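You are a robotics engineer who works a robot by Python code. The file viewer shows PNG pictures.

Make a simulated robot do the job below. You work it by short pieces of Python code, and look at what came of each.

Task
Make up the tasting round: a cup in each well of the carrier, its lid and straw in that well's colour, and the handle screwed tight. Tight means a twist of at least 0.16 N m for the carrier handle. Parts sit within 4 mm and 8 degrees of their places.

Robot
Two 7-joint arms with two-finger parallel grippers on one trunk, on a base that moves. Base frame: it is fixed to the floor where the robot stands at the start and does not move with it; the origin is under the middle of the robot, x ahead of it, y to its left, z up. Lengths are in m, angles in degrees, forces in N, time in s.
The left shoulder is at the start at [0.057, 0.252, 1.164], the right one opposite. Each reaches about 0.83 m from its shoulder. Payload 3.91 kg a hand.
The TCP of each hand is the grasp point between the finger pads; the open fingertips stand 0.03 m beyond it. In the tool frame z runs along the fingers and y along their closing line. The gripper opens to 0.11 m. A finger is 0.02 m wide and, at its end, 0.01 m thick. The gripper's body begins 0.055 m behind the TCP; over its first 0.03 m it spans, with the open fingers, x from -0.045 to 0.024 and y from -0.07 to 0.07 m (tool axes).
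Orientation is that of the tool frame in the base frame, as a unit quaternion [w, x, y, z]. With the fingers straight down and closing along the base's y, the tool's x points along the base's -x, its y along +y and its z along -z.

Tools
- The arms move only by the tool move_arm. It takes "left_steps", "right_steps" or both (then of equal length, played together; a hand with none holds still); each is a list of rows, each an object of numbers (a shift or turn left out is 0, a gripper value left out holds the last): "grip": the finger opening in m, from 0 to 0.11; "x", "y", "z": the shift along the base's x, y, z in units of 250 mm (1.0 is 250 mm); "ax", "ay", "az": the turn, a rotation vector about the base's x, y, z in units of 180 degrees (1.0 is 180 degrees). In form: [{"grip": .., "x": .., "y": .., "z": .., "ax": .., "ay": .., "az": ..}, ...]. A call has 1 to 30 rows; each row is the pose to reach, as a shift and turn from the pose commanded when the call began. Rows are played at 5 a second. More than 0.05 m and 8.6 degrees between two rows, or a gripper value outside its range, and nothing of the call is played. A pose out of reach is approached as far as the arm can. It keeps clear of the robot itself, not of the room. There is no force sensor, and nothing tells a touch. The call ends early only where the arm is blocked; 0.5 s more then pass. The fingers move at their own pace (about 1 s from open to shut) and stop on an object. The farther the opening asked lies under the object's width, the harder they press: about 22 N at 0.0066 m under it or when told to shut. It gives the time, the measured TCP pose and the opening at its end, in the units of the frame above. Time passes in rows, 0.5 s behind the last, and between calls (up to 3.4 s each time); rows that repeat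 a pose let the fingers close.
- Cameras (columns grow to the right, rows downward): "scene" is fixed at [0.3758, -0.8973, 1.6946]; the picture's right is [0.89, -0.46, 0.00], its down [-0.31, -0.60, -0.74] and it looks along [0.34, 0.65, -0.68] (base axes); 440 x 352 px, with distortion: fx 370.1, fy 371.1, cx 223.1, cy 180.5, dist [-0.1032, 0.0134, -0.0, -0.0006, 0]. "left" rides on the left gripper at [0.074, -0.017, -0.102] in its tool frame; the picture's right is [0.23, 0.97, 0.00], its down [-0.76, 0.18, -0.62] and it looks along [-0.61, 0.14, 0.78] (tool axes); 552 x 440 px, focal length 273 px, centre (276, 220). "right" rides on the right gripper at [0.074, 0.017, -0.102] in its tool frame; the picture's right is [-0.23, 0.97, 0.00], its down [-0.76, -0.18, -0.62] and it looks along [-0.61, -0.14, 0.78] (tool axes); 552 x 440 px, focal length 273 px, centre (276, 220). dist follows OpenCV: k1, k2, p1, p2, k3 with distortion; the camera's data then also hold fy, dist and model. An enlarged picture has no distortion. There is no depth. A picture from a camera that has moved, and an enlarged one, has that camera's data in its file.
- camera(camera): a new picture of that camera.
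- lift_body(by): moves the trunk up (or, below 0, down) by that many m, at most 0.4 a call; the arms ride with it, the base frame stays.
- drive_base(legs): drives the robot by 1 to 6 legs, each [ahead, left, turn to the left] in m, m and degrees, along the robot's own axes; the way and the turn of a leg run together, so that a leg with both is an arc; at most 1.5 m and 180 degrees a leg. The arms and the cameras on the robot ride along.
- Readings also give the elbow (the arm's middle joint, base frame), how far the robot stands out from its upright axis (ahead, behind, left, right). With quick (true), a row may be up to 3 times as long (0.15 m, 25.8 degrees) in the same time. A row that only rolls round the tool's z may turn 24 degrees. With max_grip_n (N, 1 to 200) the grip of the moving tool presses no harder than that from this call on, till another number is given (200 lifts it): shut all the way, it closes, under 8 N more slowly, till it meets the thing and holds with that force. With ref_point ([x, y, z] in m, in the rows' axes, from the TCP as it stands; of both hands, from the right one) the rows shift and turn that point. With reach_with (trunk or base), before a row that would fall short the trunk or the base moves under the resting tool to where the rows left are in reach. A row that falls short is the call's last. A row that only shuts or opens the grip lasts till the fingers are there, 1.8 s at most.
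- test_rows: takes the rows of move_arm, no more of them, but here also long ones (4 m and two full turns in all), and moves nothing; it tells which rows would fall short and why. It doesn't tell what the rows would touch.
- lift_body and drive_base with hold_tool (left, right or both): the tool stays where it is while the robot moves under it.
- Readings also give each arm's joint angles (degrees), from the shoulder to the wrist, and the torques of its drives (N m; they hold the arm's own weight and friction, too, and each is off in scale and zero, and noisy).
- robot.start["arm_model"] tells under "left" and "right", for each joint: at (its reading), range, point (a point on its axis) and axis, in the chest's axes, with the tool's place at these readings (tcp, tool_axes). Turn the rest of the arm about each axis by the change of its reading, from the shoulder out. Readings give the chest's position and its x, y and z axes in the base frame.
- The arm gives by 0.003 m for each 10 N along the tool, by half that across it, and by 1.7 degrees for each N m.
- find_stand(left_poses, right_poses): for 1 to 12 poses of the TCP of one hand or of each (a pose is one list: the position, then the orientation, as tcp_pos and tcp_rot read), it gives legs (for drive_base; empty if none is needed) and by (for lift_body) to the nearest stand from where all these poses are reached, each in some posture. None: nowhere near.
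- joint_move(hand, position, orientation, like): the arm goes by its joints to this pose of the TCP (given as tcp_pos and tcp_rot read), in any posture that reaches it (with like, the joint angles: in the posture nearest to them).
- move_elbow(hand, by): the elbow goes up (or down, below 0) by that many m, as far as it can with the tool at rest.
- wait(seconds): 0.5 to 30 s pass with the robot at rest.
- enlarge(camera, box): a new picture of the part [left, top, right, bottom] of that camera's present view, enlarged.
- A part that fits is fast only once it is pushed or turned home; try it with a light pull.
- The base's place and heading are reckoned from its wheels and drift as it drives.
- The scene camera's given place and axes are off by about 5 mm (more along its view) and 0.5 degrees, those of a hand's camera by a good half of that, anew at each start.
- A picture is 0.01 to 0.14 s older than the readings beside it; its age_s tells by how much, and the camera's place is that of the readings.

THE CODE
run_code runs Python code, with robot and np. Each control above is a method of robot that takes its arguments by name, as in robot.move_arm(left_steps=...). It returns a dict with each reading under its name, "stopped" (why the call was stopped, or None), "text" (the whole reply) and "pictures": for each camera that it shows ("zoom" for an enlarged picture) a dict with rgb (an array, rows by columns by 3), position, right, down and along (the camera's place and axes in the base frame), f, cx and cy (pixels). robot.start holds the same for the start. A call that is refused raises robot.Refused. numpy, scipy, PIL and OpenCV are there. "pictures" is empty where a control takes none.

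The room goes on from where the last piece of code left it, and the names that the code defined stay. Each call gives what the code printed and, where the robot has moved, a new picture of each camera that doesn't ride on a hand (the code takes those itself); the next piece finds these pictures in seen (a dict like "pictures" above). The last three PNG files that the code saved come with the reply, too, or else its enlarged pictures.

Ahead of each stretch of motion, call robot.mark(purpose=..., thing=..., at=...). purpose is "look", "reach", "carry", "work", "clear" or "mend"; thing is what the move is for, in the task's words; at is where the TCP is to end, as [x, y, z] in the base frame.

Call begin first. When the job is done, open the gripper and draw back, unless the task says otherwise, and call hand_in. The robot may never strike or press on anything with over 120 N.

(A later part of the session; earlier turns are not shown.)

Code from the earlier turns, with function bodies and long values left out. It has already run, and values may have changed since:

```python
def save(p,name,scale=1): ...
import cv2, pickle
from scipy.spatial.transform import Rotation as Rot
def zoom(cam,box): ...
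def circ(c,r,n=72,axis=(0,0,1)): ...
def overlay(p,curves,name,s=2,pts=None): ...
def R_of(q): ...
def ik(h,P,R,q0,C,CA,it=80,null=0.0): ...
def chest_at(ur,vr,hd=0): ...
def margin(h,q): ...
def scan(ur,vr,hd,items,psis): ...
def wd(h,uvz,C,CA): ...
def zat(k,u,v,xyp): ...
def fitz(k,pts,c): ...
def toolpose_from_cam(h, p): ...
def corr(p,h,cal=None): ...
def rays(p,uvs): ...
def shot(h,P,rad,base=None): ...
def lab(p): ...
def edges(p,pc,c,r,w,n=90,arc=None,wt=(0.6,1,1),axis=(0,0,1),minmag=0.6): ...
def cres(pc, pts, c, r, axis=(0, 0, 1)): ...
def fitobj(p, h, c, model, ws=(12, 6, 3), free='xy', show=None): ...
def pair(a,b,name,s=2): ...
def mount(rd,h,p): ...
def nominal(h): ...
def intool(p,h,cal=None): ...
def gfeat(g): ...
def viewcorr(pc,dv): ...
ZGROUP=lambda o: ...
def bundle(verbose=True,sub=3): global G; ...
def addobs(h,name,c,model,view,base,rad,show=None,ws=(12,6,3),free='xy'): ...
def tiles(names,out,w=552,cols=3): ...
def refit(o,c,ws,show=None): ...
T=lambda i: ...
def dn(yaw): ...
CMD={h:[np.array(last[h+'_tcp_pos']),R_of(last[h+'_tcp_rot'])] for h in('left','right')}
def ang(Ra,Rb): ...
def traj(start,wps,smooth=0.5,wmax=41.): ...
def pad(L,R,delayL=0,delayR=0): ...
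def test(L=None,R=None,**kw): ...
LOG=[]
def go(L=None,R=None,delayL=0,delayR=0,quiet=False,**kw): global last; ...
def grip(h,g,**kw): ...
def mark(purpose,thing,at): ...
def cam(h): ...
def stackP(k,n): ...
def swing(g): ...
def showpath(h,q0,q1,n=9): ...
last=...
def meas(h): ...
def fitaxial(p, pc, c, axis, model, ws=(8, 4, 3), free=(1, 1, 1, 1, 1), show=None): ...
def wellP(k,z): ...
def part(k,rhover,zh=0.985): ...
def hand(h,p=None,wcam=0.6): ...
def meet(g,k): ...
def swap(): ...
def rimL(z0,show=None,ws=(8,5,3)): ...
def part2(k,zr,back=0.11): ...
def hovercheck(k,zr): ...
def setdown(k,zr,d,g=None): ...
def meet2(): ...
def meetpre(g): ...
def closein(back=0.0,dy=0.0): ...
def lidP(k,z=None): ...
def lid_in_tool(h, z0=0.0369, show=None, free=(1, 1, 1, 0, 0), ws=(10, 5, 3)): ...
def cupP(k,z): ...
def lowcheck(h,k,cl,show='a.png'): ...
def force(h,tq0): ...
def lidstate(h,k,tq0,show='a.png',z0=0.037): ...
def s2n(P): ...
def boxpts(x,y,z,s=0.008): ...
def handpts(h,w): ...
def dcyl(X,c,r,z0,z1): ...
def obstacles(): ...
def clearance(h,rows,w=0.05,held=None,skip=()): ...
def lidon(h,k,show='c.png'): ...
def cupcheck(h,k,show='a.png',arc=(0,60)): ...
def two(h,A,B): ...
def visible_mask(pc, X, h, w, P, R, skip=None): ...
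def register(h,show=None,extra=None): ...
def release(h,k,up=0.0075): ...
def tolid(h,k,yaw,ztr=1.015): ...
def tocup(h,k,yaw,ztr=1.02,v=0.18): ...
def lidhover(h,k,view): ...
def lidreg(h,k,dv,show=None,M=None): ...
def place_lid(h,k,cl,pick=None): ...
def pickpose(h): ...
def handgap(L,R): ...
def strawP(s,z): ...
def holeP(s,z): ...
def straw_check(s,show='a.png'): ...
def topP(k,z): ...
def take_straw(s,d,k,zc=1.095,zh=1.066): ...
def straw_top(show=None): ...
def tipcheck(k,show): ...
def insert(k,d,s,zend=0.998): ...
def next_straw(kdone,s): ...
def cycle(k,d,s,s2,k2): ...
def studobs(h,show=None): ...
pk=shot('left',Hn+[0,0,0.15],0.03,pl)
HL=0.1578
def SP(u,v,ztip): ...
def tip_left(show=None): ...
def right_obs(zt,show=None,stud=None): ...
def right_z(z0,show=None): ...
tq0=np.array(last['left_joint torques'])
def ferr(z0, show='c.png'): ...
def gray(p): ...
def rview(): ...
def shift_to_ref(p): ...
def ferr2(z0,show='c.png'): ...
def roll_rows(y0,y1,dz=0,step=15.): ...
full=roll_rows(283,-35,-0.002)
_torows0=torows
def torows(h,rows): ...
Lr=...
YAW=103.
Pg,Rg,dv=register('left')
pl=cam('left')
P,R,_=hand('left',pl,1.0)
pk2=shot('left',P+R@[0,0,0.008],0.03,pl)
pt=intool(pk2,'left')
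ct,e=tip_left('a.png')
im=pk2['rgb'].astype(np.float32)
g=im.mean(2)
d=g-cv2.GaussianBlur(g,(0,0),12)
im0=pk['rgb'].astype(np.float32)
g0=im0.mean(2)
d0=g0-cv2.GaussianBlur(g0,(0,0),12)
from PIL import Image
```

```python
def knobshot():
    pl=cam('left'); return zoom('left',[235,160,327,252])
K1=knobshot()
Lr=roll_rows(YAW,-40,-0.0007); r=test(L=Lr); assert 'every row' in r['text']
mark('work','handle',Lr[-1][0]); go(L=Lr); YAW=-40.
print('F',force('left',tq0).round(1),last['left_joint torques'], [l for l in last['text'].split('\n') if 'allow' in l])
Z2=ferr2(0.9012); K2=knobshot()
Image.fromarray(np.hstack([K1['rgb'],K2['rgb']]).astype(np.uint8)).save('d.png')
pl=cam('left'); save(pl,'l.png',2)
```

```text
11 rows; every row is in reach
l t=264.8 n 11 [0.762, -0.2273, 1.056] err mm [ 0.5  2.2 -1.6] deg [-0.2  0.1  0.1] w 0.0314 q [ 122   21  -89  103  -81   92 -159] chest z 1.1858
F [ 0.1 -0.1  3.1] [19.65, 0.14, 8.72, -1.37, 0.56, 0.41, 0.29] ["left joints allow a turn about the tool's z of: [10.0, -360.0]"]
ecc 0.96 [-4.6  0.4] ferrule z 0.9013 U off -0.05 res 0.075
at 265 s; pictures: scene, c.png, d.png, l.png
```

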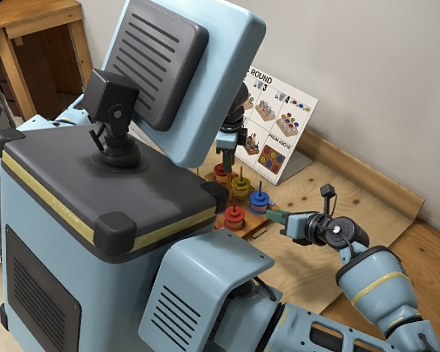

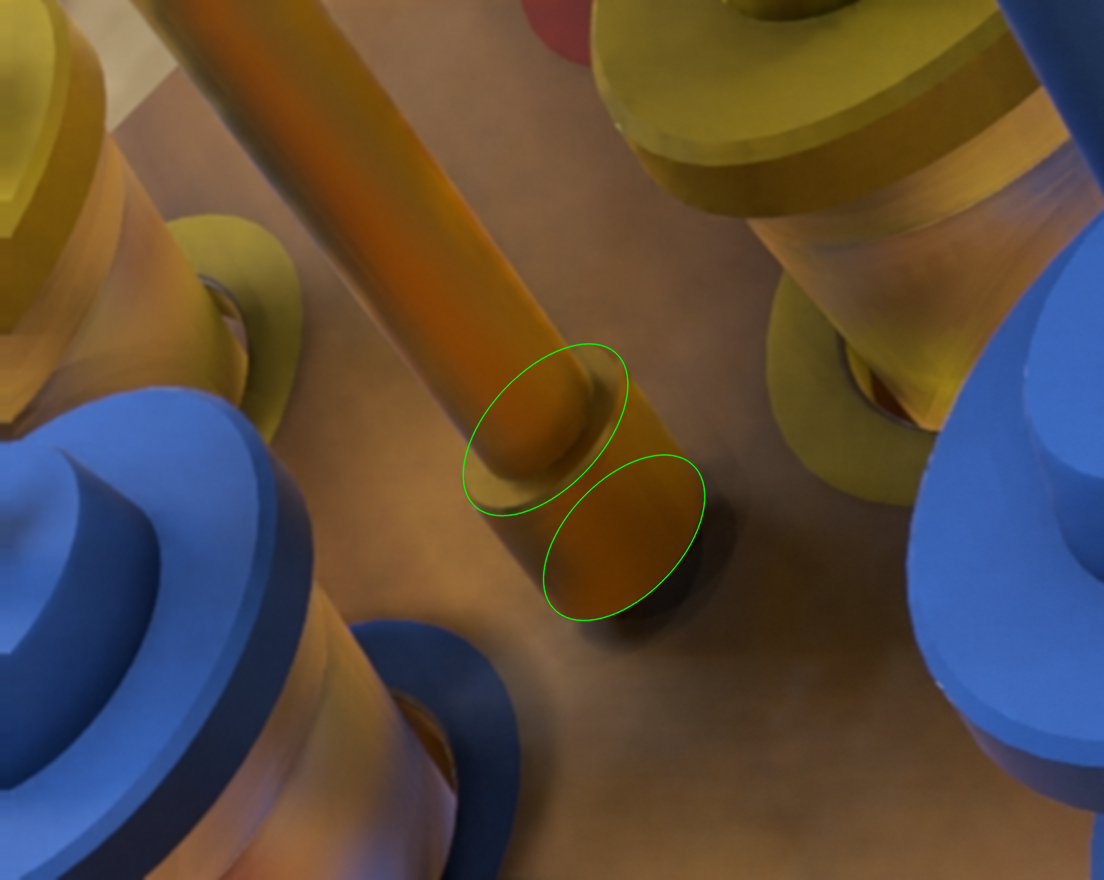

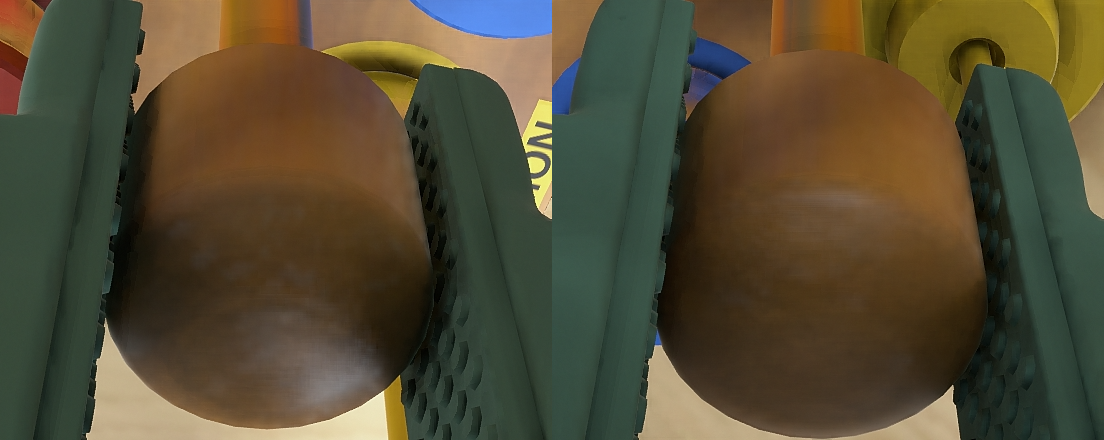

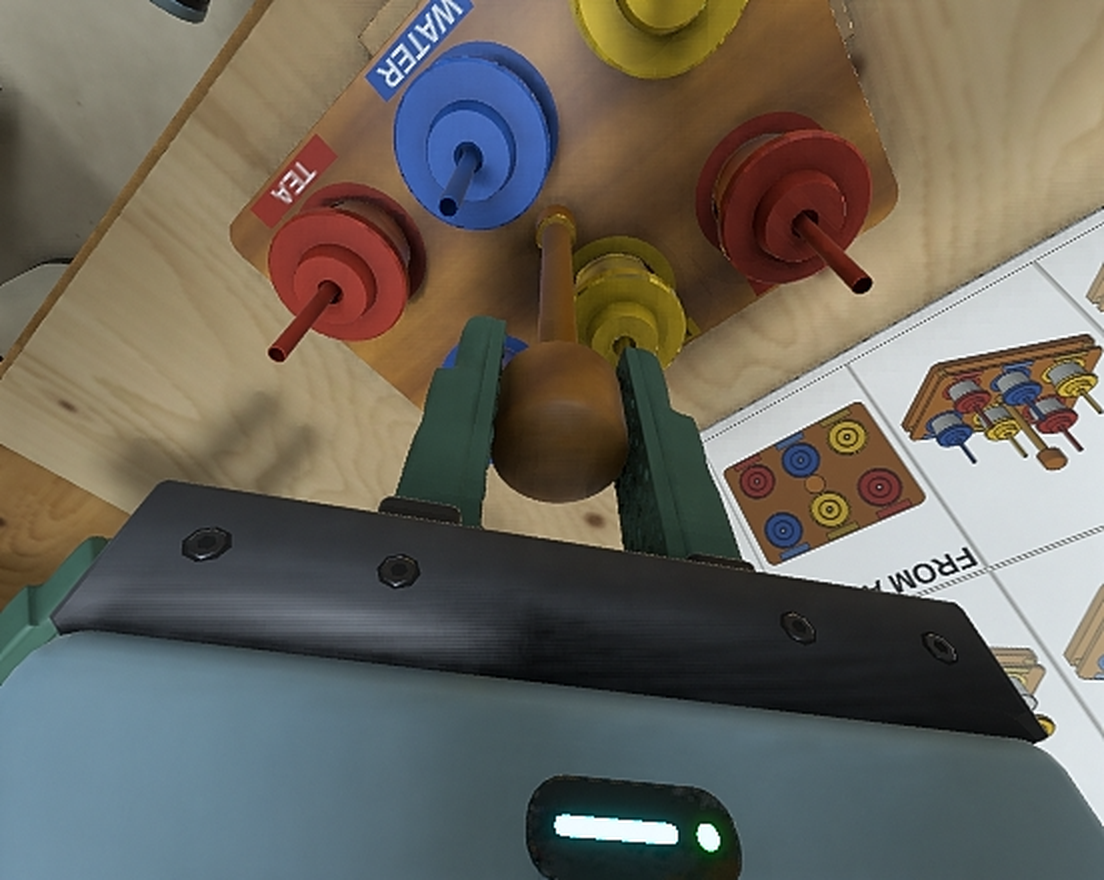

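```python
def regrip(y1,n=12):
    global YAW
    P=CMD['left'][0]
    rows=[[P,CMD['left'][1],0.046]]+roll_rows(YAW,y1,0,step=23.)
    rows+=[[P,dn(y1),0.0]]
    r=test(L=rows); assert 'every row' in r['text']
    mark('reach','handle',P); go(L=rows,max_grip_n=n); YAW=y1
    print('tq',last['left_joint torques'])
def turn(y1,step=18.):
    global YAW
    Lr=roll_rows(YAW,y1,-0.00125*(YAW-y1)/360,step=step); r=test(L=Lr); assert 'every row' in r['text']
    mark('work','handle',Lr[-1][0]); go(L=Lr); YAW=y1
    print('F',force('left',tq0).round(1),'tq',last['left_joint torques'])
regrip(285.)
Z=ferr2(0.9012,None); K3=knobshot()
assert 0.029<last['left_width']<0.033 and abs(Z-Z2)<0.0006
turn(-40.)
Z3=ferr2(Z-0.001); K4=knobshot()
Image.fromarray(np.hstack([K3['rgb'],K4['rgb']]).astype(np.uint8)).save('d.png')
```

```text
18 rows; every row is in reach
l t=269.9 n 18 [0.762, -0.2274, 1.056] err mm [ 0.5  2.1 -1.6] deg [-0.1  0.1 -0. ] w 0.0314 q [ 144   16 -116  103  -62   70  158] chest z 1.1871
tq [17.8, 0.21, 6.07, -2.59, 0.76, 0.31, 0.44]
ecc 0.98 [-4.5  0.5] ferrule z 0.9013 U off -0.02 res 0.081
20 rows; every row is in reach
l t=274.3 n 20 [0.7611, -0.2284, 1.0541] err mm [-0.4  1.1 -2.4] deg [0.  0.1 0.1] w 0.0314 q [ 121   21  -89  103  -81   92 -159] chest z 1.1846
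F [ 0.7 -1.   2.9] tq [20.18, 0.3, 8.53, -1.41, 0.56, 0.18, 0.29]
ecc 0.95 [-3.9  0.2] ferrule z 0.9000 U off 0.03 res 0.087
at 274 s; pictures: scene, c.png, d.png
```

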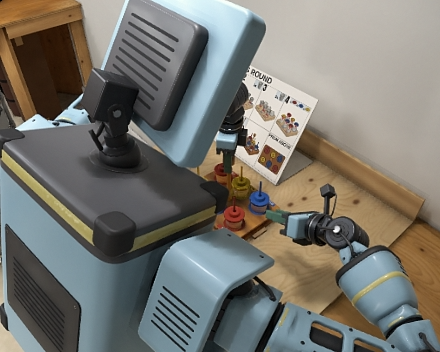

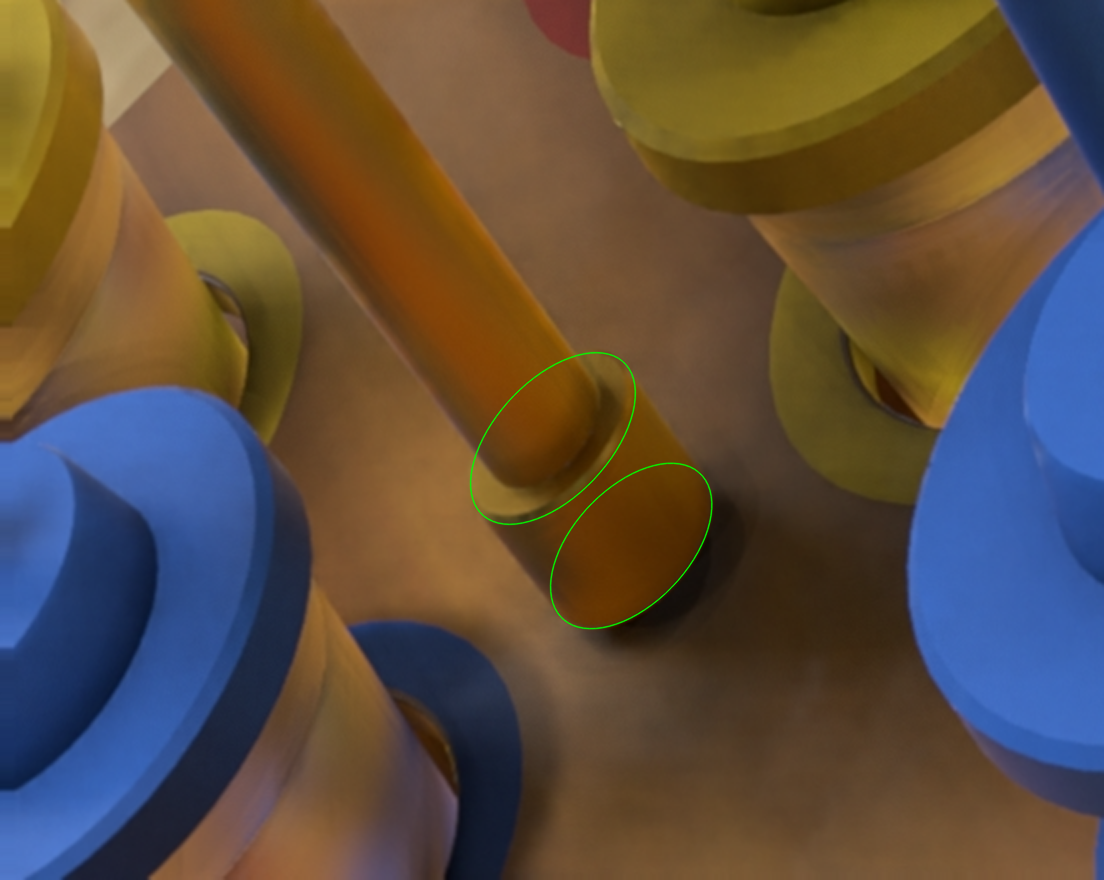

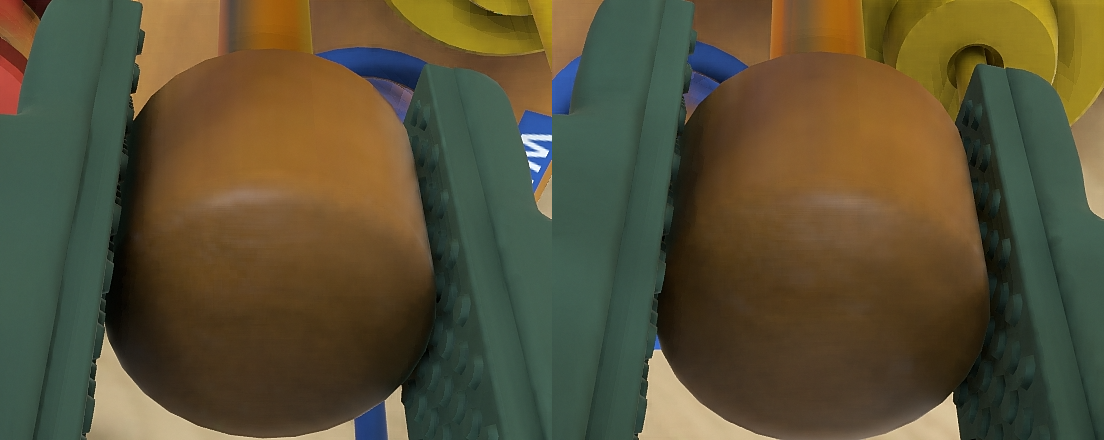

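```python
regrip(285.)
Z=ferr2(Z3,None); K5=knobshot()
assert 0.029<last['left_width']<0.033 and abs(Z-Z3)<0.0006
turn(103.)
Z4=ferr2(Z-0.0007); K6=knobshot()
if last['left_joint torques'][6]>0.2 and Z-Z4>0.0005:
    turn(-40.); Z5=ferr2(Z4-0.0005); K6=knobshot()
Image.fromarray(np.hstack([K5['rgb'],K6['rgb']]).astype(np.uint8)).save('d.png')
pr=cam('right'); save(pr,'r.png',2)
```

```text
18 rows; every row is in reach
l t=279.4 n 18 [0.7612, -0.2278, 1.0553] err mm [-0.3  1.7 -1.2] deg [0.2 0.  0.1] w 0.0314 q [ 143   16 -116  103  -63   70  159] chest z 1.1892
tq [18.54, 1.61, 7.31, -3.48, 0.61, 0.27, 0.32]
ecc 0.92 [-4.7 -0.9] ferrule z 0.9002 U off 0.14 res 0.08
12 rows; every row is in reach
l t=282.2 n 12 [0.7614, -0.2282, 1.0555] err mm [-0.1  1.3 -0.3] deg [ 0.2 -0.3 -0.1] w 0.0313 q [128  21 -97 104 -76  86 -17] chest z 1.1864
F [-0.7 -2.7  1.9] tq [18.71, 0.0, 8.91, -1.33, 0.97, 0.03, 0.22]
ecc 0.70 [-1.  -6.7] ferrule z 0.8993 U off -0.08 res 0.08
9 rows; every row is in reach
l t=284.4 n 9 [0.7603, -0.2278, 1.0546] err mm [-1.2  1.7 -0.7] deg [-0.3  0.1 -0.1] w 0.0313 q [ 120   21  -88  103  -82   93 -159] chest z 1.1873
F [-0.2 -0.7  2. ] tq [19.18, -0.05, 8.35, -1.04, 0.66, 0.33, 0.3]
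ecc 0.70 [-0.6 -7.7] ferrule z 0.8988 U off -0.02 res 0.095
at 284 s; pictures: scene, c.png, d.png, r.png
```

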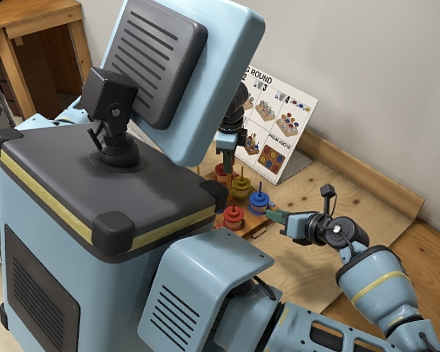

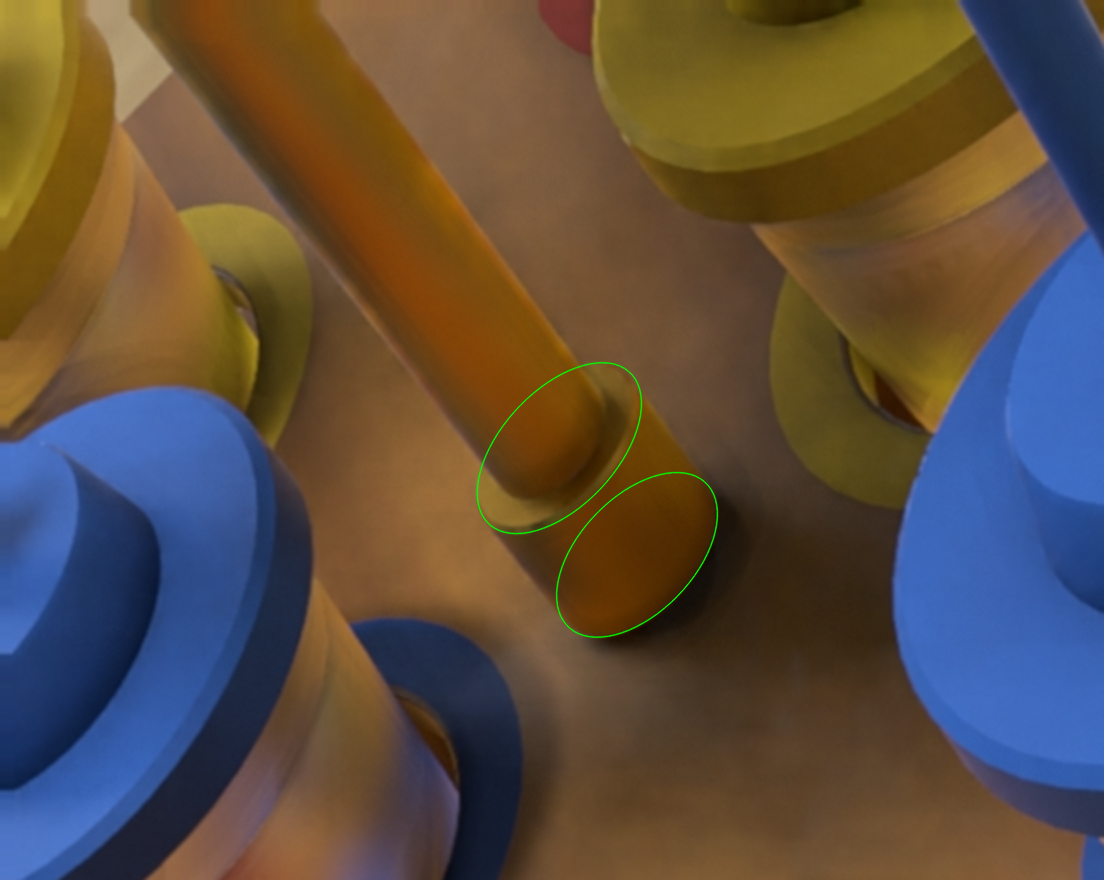

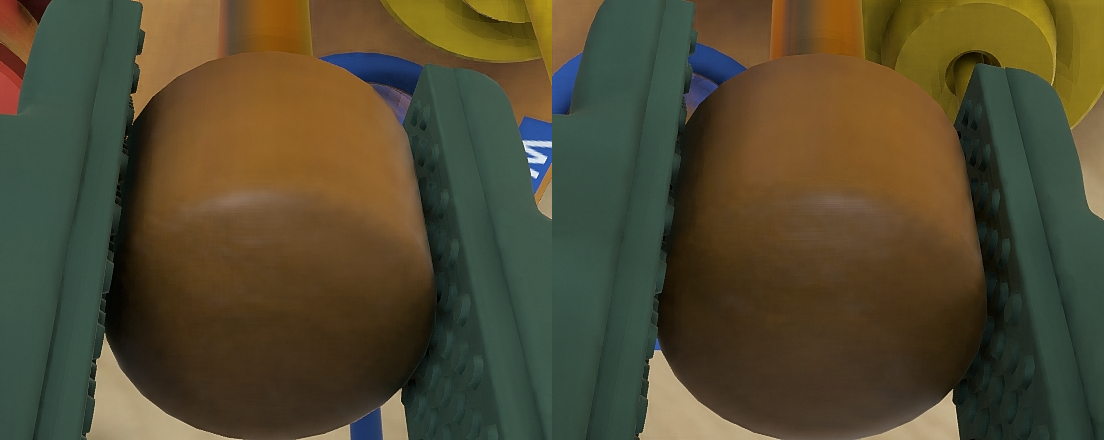

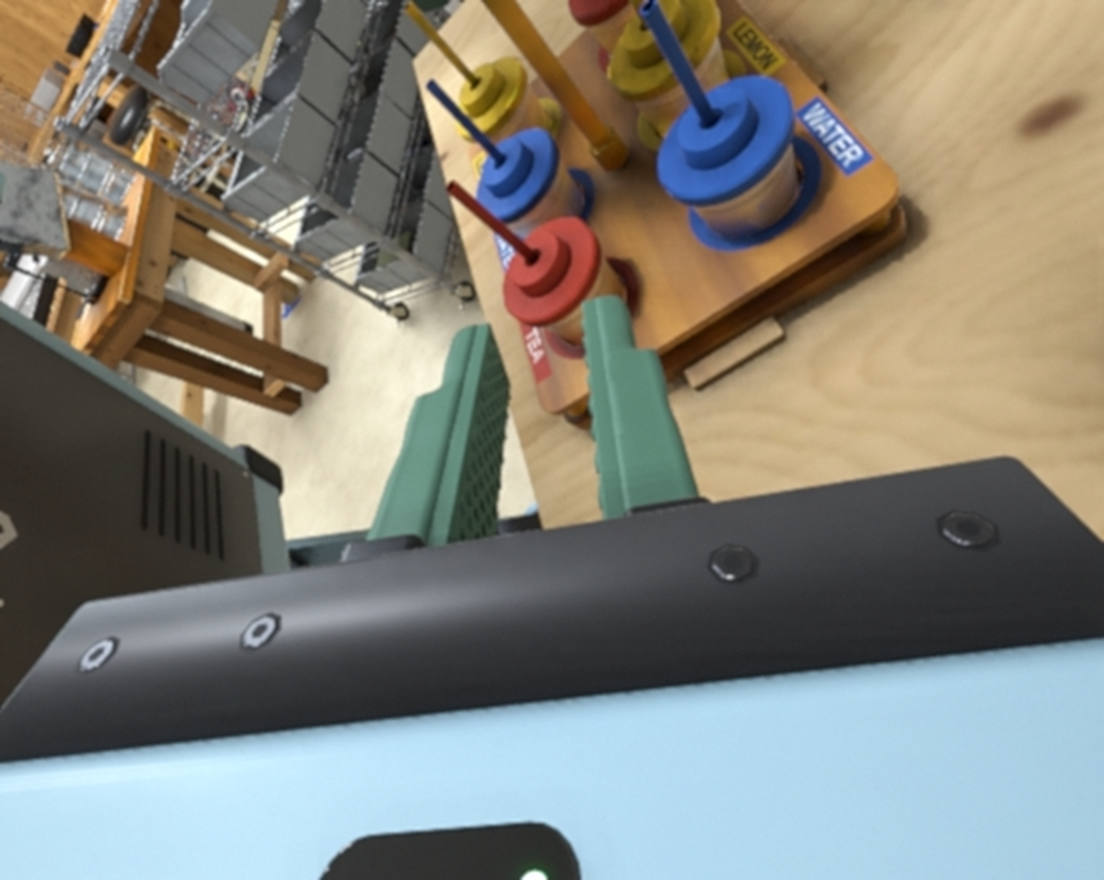

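```python
def yawerr(): return np.degrees(Rot.from_matrix(R_of(last['left_tcp_rot'])@CMD['left'][1].T).as_rotvec())[2]
REF=rview()[0]; ZR=ferr2(0.8988,None); print('new ref',ZR)
regrip(285.)
K7=knobshot(); Zp=ferr2(ZR,None)
for y in(175.,100.,30.,-40.):
    turn(y,step=14.); Zn=ferr2(Zp-0.0002); tq=last['left_joint torques'][6]
    print('yaw',y,'tq7',tq,'yaw err %.2f'%yawerr(),'sink mm %.2f'%((ZR-Zn)*1e3)); Zp=Zn
    if tq<0.18 or yawerr()>0.35: break
K8=knobshot()
Image.fromarray(np.hstack([K7['rgb'],K8['rgb']]).astype(np.uint8)).save('d.png')
pr=cam('right'); save(pr,'r.png',2)
```

```text
ecc 1.00 [-0.  0.] ferrule z 0.8996 U off -0.05 res 0.057
new ref 0.8995509898844987
18 rows; every row is in reach
l t=289.4 n 18 [0.761, -0.2291, 1.0546] err mm [-0.5  0.4 -0.7] deg [-0.  -0.3  0.3] w 0.0314 q [ 143   17 -116  104  -63   70  159] chest z 1.1889
tq [18.92, 1.17, 7.05, -1.54, 1.29, 0.44, 0.37]
ecc 0.98 [-0.9  1.1] ferrule z 0.8996 U off 0.02 res 0.068
9 rows; every row is in reach
l t=291.7 n 9 [0.761, -0.2287, 1.0547] err mm [-0.5  0.8 -0.3] deg [-0.  -0.1 -0.2] w 0.0313 q [ 133   20 -103  103  -72   80   53] chest z 1.187
F [ 4.  -2.3  1.2] tq [19.6, 0.84, 8.79, -2.87, 0.22, -0.38, 0.38]
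ecc 0.89 [ 4.  -0.7] ferrule z 0.8992 U off -0.21 res 0.065
yaw 175.0 tq7 0.38 yaw err -0.16 sink mm 0.34
7 rows; every row is in reach
l t=293.4 n 7 [0.761, -0.2284, 1.0537] err mm [-0.5  1.1 -1. ] deg [ 0.3 -0.4  0.2] w 0.0313 q [127  21 -97 104 -77  86 -20] chest z 1.1874
F [-1.3 -4.6  2.1] tq [19.0, -1.93, 9.33, -0.1, 1.18, -0.19, 0.28]
ecc 0.98 [ 0.4 -0.1] ferrule z 0.8990 U off -0.13 res 0.054
yaw 100.0 tq7 0.28 yaw err 0.23 sink mm 0.58
6 rows; every row is in reach
l t=295.0 n 6 [0.7614, -0.2289, 1.0535] err mm [-0.1  0.6 -1. ] deg [ 0.2 -0.3  0. ] w 0.0313 q [123  21 -92 103 -80  90 -89] chest z 1.1875
F [-0.6 -5.6  2.8] tq [18.96, -1.16, 9.59, -0.21, 1.19, -0.46, 0.25]
ecc 0.93 [1.  3.8] ferrule z 0.8986 U off -0.19 res 0.058
yaw 30.0 tq7 0.25 yaw err 0.02 sink mm 0.91
6 rows; every row is in reach
l t=296.6 n 6 [0.7604, -0.2282, 1.0533] err mm [-1.1  1.3 -0.9] deg [-0.  -0.1  0. ] w 0.0313 q [ 121   21  -89  103  -81   92 -159] chest z 1.1867
F [-0.9 -3.3  2.9] tq [18.79, -1.16, 9.27, -0.57, 1.01, -0.03, 0.27]
ecc 0.99 [-0.9  7. ] ferrule z 0.8985 U off -0.05 res 0.064
yaw -40.0 tq7 0.27 yaw err 0.01 sink mm 1.09
at 297 s; pictures: scene, c.png, d.png, r.png
```

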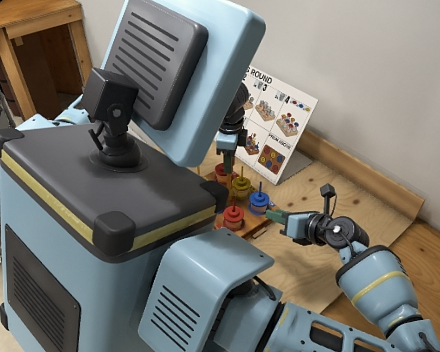

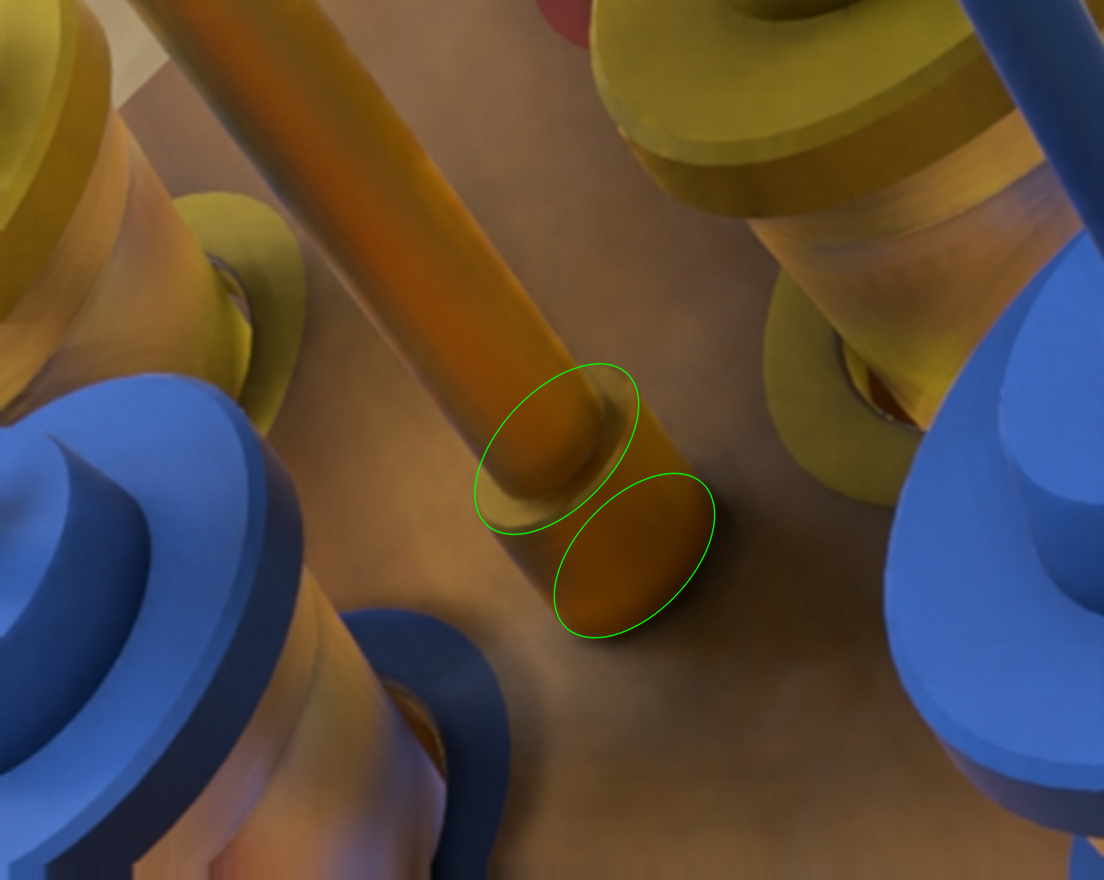

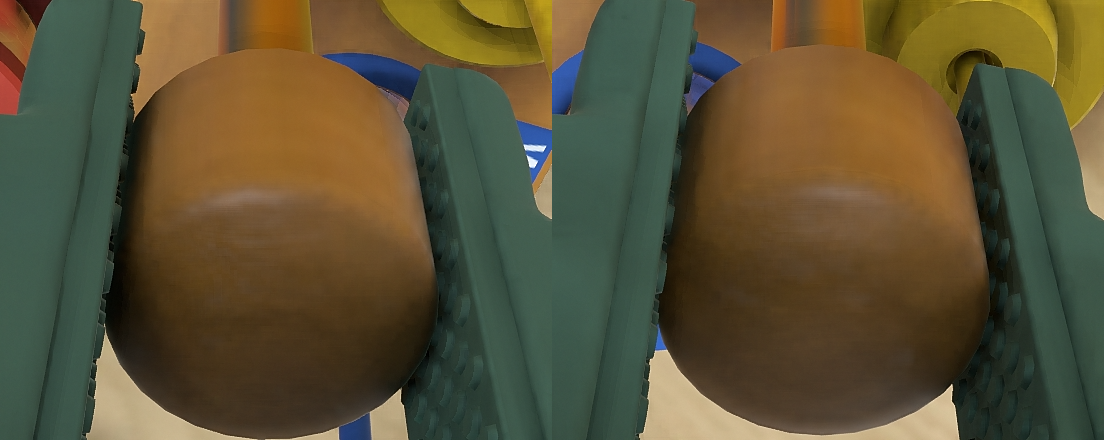

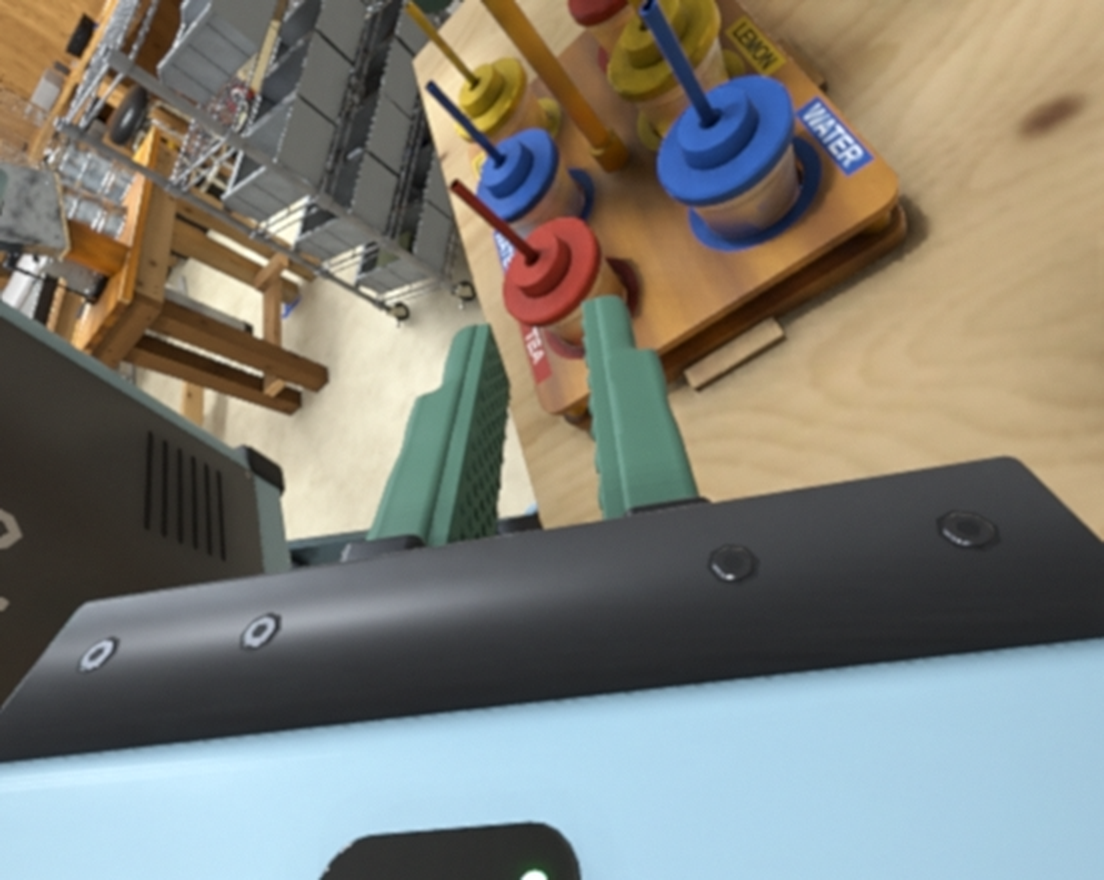

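```python
Z4end=Zp
regrip(285.)
K9=knobshot(); Zp=ferr2(Z4end,None); Zs=Zp
for y in(195.,125.,55.,-15.):
    turn(y,step=14.); Zn=ferr2(Zp-0.0002); tq=last['left_joint torques'][6]
    print('yaw',y,'tq7',tq,'yaw err %.2f'%yawerr(),'sink mm %.2f'%((Zs-Zn)*1e3)); Zp=Zn
    if tq<0.18 or yawerr()>0.4: break
K10=knobshot()
Image.fromarray(np.hstack([K9['rgb'],K10['rgb']]).astype(np.uint8)).save('d.png')
pr=cam('right'); save(pr,'r.png',2)
```

```text
18 rows; every row is in reach
l t=301.6 n 18 [0.7604, -0.2283, 1.0538] err mm [-1.1  1.2 -0.4] deg [ 0.2 -0.1  0.3] w 0.0313 q [ 144   17 -115  103  -63   70  159] chest z 1.1843
tq [19.01, 1.07, 6.99, -3.1, 0.53, 0.3, 0.37]
ecc 0.93 [7.4 2.8] ferrule z 0.8984 U off -0.19 res 0.08
8 rows; every row is in reach
l t=303.6 n 8 [0.7599, -0.2277, 1.0535] err mm [-1.6  1.8 -0.4] deg [-0.1  0.1  0.2] w 0.0313 q [ 132   20 -104  103  -72   79   73] chest z 1.1922
F [ 1.1 -0.6 -0.5] tq [18.27, 0.94, 7.95, -1.96, 0.48, 0.2, 0.3]
ecc 0.93 [ 9.6 -0.4] ferrule z 0.8981 U off -0.21 res 0.081
yaw 195.0 tq7 0.3 yaw err 0.17 sink mm 0.29
6 rows; every row is in reach
l t=305.4 n 6 [0.7622, -0.2289, 1.0523] err mm [ 0.7  0.6 -1.4] deg [ 0.2 -0.1  0.1] w 0.031 q [128  20 -99 103 -76  83   4] chest z 1.192
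F [ 0.4 -0.7  1.7] tq [19.03, 1.04, 8.37, -2.27, 0.65, 0.24, 0.23]
ecc 0.97 [7.4 1.8] ferrule z 0.8979 U off 0.02 res 0.071
yaw 125.0 tq7 0.23 yaw err 0.13 sink mm 0.52
6 rows; every row is in reach
l t=307.1 n 6 [0.7618, -0.2291, 1.0526] err mm [ 0.3  0.4 -0.8] deg [-0.1 -0.1  0.2] w 0.0311 q [123  21 -93 103 -80  88 -65] chest z 1.192
F [ 0.1 -1.1  2.2] tq [19.1, 0.52, 8.73, -0.88, 0.65, 0.23, 0.17]
ecc 0.96 [7.2 1.6] ferrule z 0.8979 U off 0.01 res 0.039
yaw 55.0 tq7 0.17 yaw err 0.18 sink mm 0.49
at 307 s; pictures: scene, c.png, d.png, r.png
```

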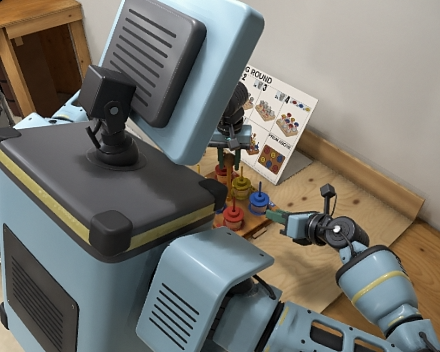

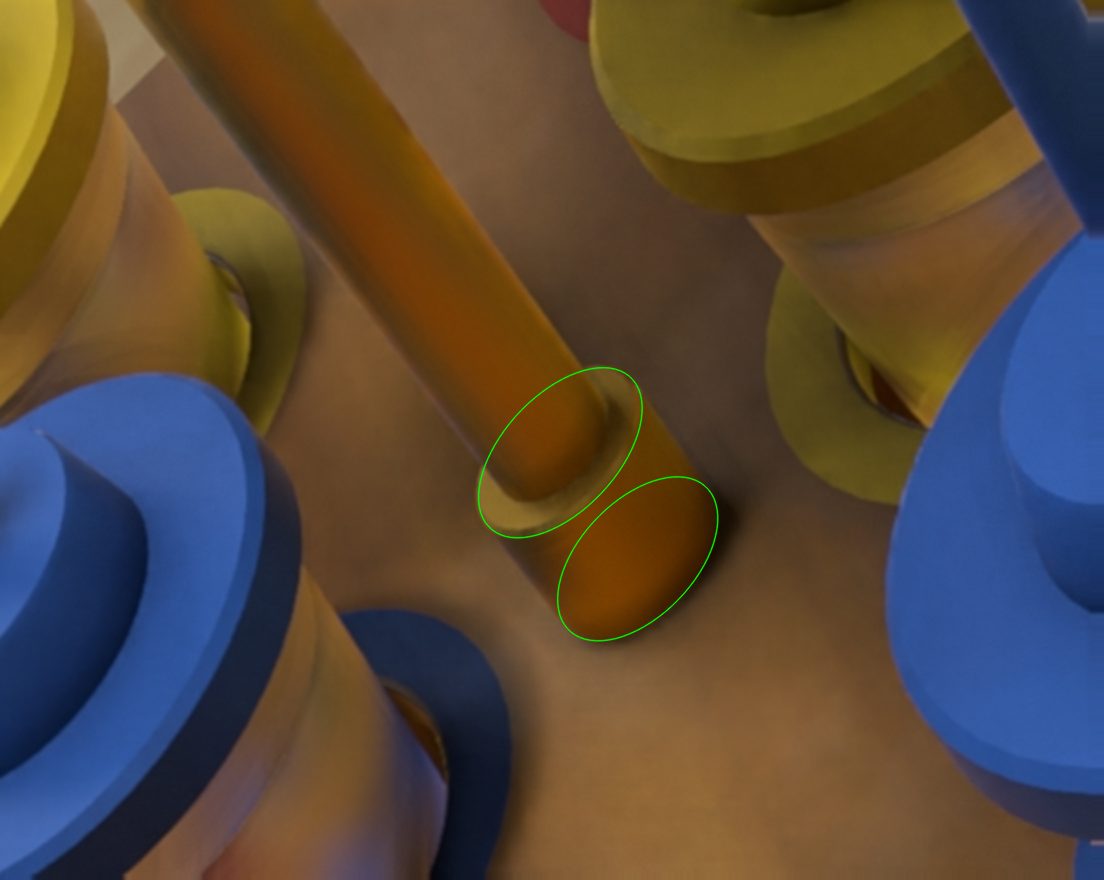

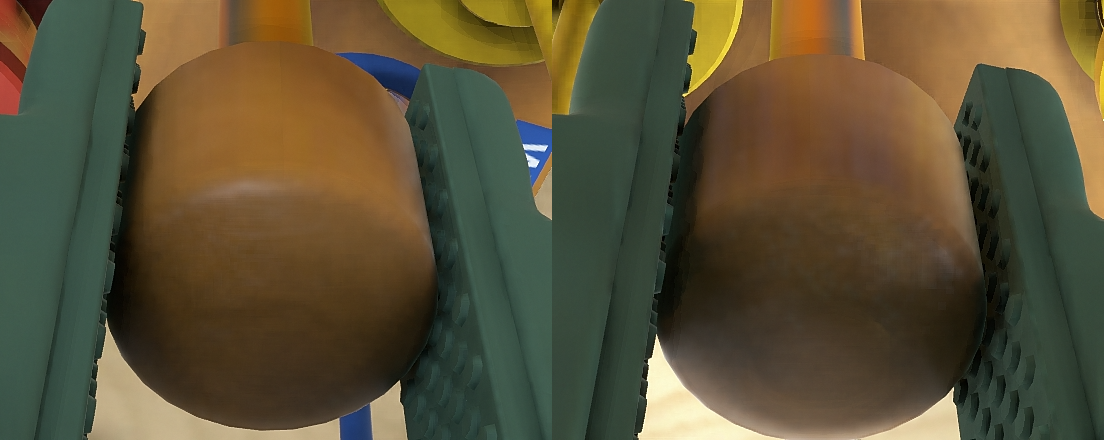

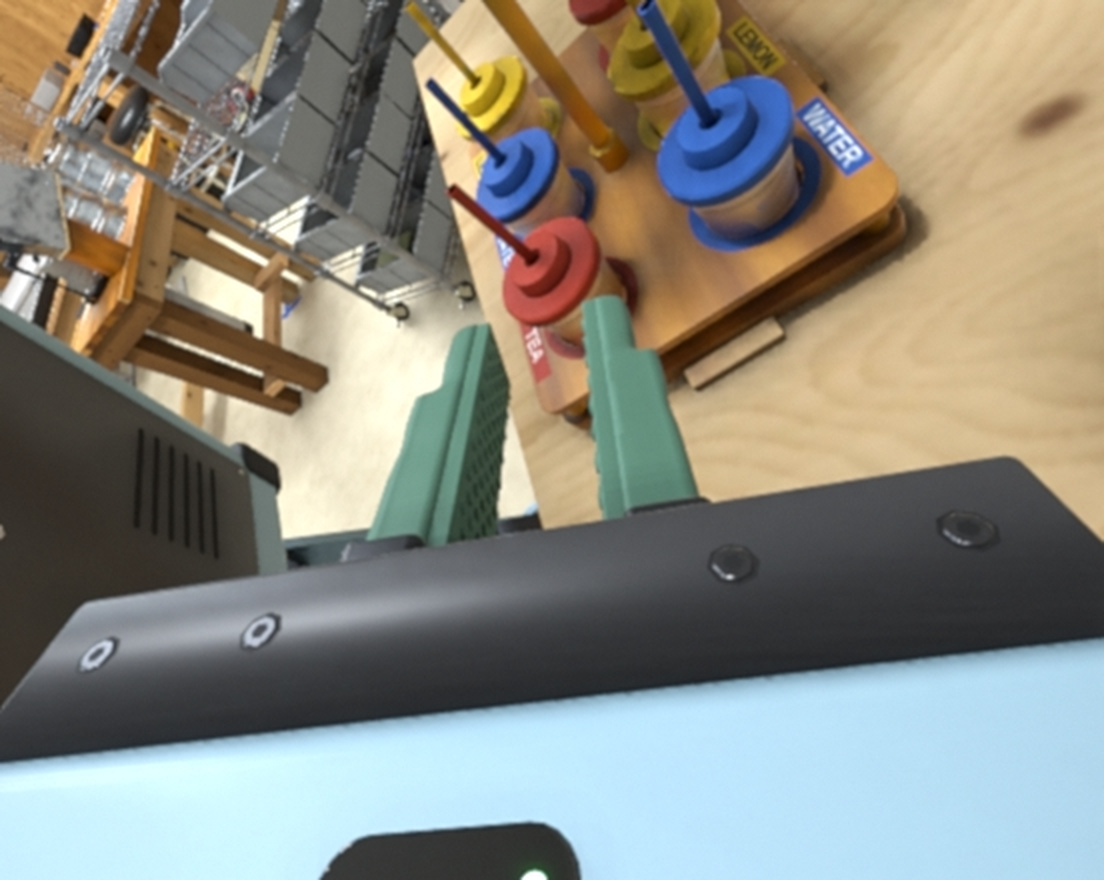

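```python
r=robot.camera(camera='left'); print(list(r.keys())); print(r['text'][:600])
for i in range(5):
    r=robot.camera(camera='left'); print(r.get('clock'),r.get('left_joint torques'))
print([(round(l[4]['clock'],1),l[4]['left_joint torques'][6],l[3][2].round(2)) for l in LOG[-28:] if l[0]=='left'])
```

```text
['stopped', 'text', 'taken', 'pictures']
taken
None None
None None
None None
None None
None None
[(251.9, 0.35, np.float64(0.07)), (253.2, 0.35, np.float64(0.07)), (256.8, 0.35, np.float64(0.07)), (258.4, 0.28, np.float64(0.07)), (259.3, 0.38, np.float64(0.07)), (262.3, 0.31, np.float64(0.07)), (264.8, 0.29, np.float64(0.12)), (269.9, 0.44, np.float64(-0.05)), (274.3, 0.29, np.float64(0.12)), (279.4, 0.32, np.float64(0.11)), (282.2, 0.22, np.float64(-0.09)), (284.4, 0.3, np.float64(-0.13)), (289.4, 0.37, np.float64(0.27)), (291.7, 0.38, np.float64(-0.16)), (293.4, 0.28, np.float64(0.23)), (295.0, 0.25, np.float64(0.02)), (296.6, 0.27, np.float64(0.01)), (301.6, 0.37, np.float64(0.27)), (303.6, 0.3, np.float64(0.17)), (305.4, 0.23, np.float64(0.13)), (307.1, 0.17, np.float64(0.18))]
at 307 s; pictures: none, as the robot has not moved
```

```python
P=CMD['left'][0]
Lr=[[P,dn(YAW),0.0]]+roll_rows(YAW,25.,0,step=7.)
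r=test(L=Lr); assert 'every row' in r['text']
mark('work','handle',P); go(L=Lr,max_grip_n=200); YAW=25.
print('F',force('left',tq0).round(1),'tq',last['left_joint torques'],'yaw err %.2f'%yawerr())
Zn=ferr2(Zp); K11=knobshot()
Image.fromarray(np.hstack([K10['rgb'],K11['rgb']]).astype(np.uint8)).save('d.png')
pr=cam('right'); save(pr,'r.png',2)
```

```text
7 rows; every row is in reach
l t=308.7 n 7 [0.7624, -0.2285, 1.0527] err mm [ 0.9  1.  -0.7] deg [0.1 0.  0.5] w 0.0308 q [121  21 -92 103 -81  90 -94] chest z 1.1935
F [ 1.8 -2.5  2.3] tq [19.31, -0.43, 9.1, -0.84, 0.47, -0.16, 0.07] yaw err 0.54
ecc 0.96 [9.  1.6] ferrule z 0.8979 U off 0.05 res 0.034
at 309 s; pictures: scene, c.png, d.png, r.png
```

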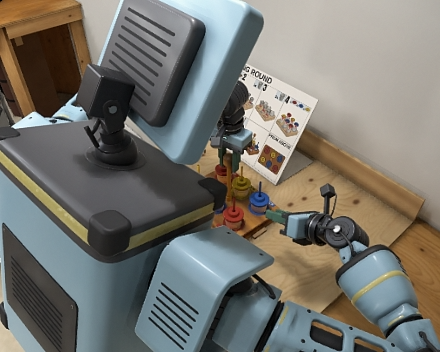

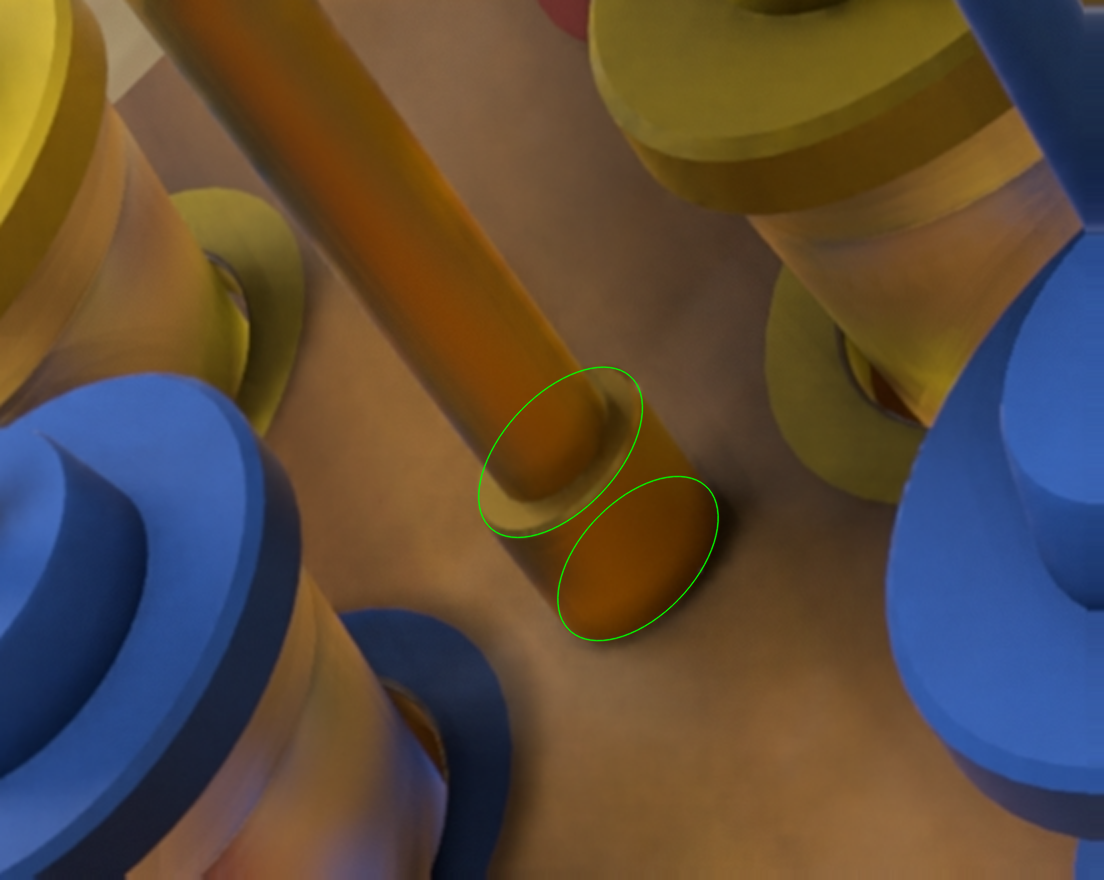

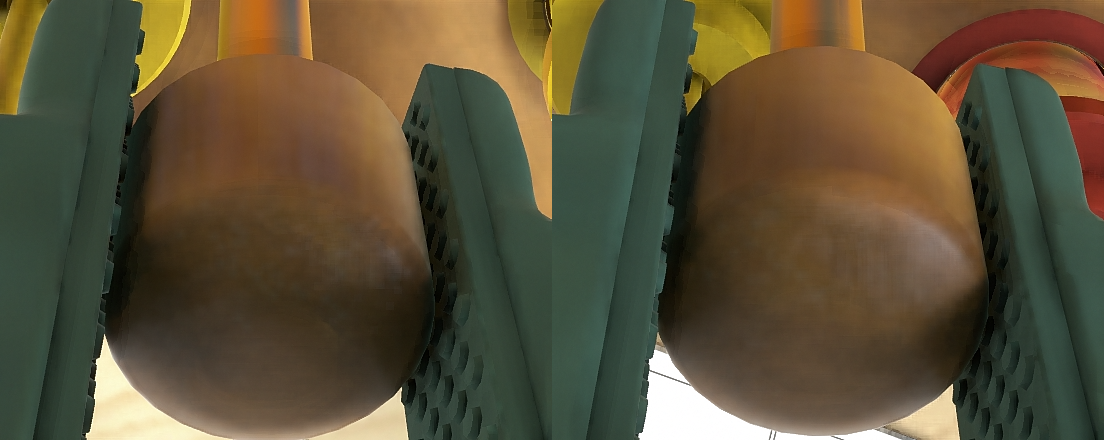

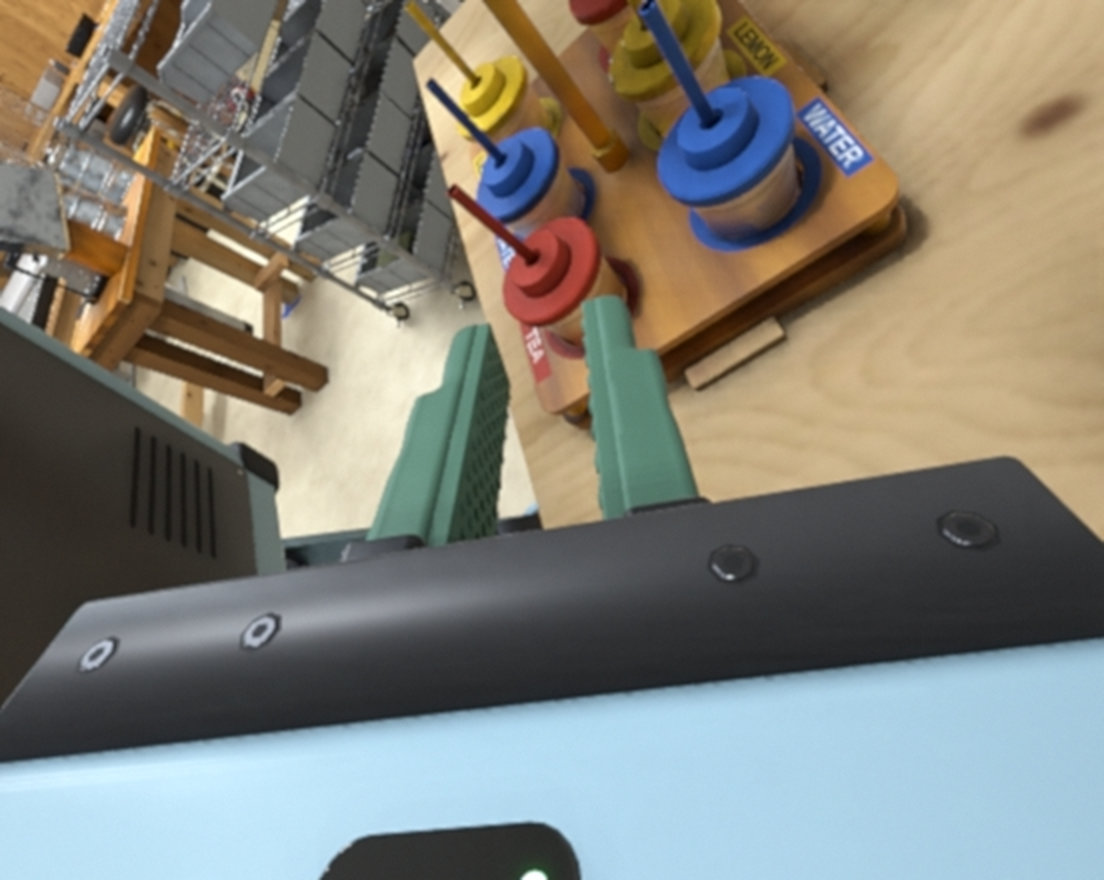

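```python
tq_tight=last['left_joint torques'][6]; ye=yawerr()
mark('clear','handle',CMD['left'][0]+[0,0,0.0])
grip('left',0.05)
print('tight',tq_tight,round(ye,2),'free',last['left_joint torques'][6],round(yawerr(),2))
Zn=ferr2(Zp)
pl=cam('left'); save(pl,'l.png',2); pr=cam('right'); save(pr,'r.png',2)
```

```text
l t=309.3 n 1 [0.7608, -0.2303, 1.0527] err mm [-0.7 -0.8 -0.7] deg [ 0.1 -0.1  0.1] w 0.0501 q [121  21 -92 103 -81  90 -95] chest z 1.1935
tight 0.07 0.54 free 0.27 0.07
ecc 0.96 [7.  0.9] ferrule z 0.8979 U off 0.07 res 0.041
at 309 s; pictures: scene, c.png, l.png, r.png
```

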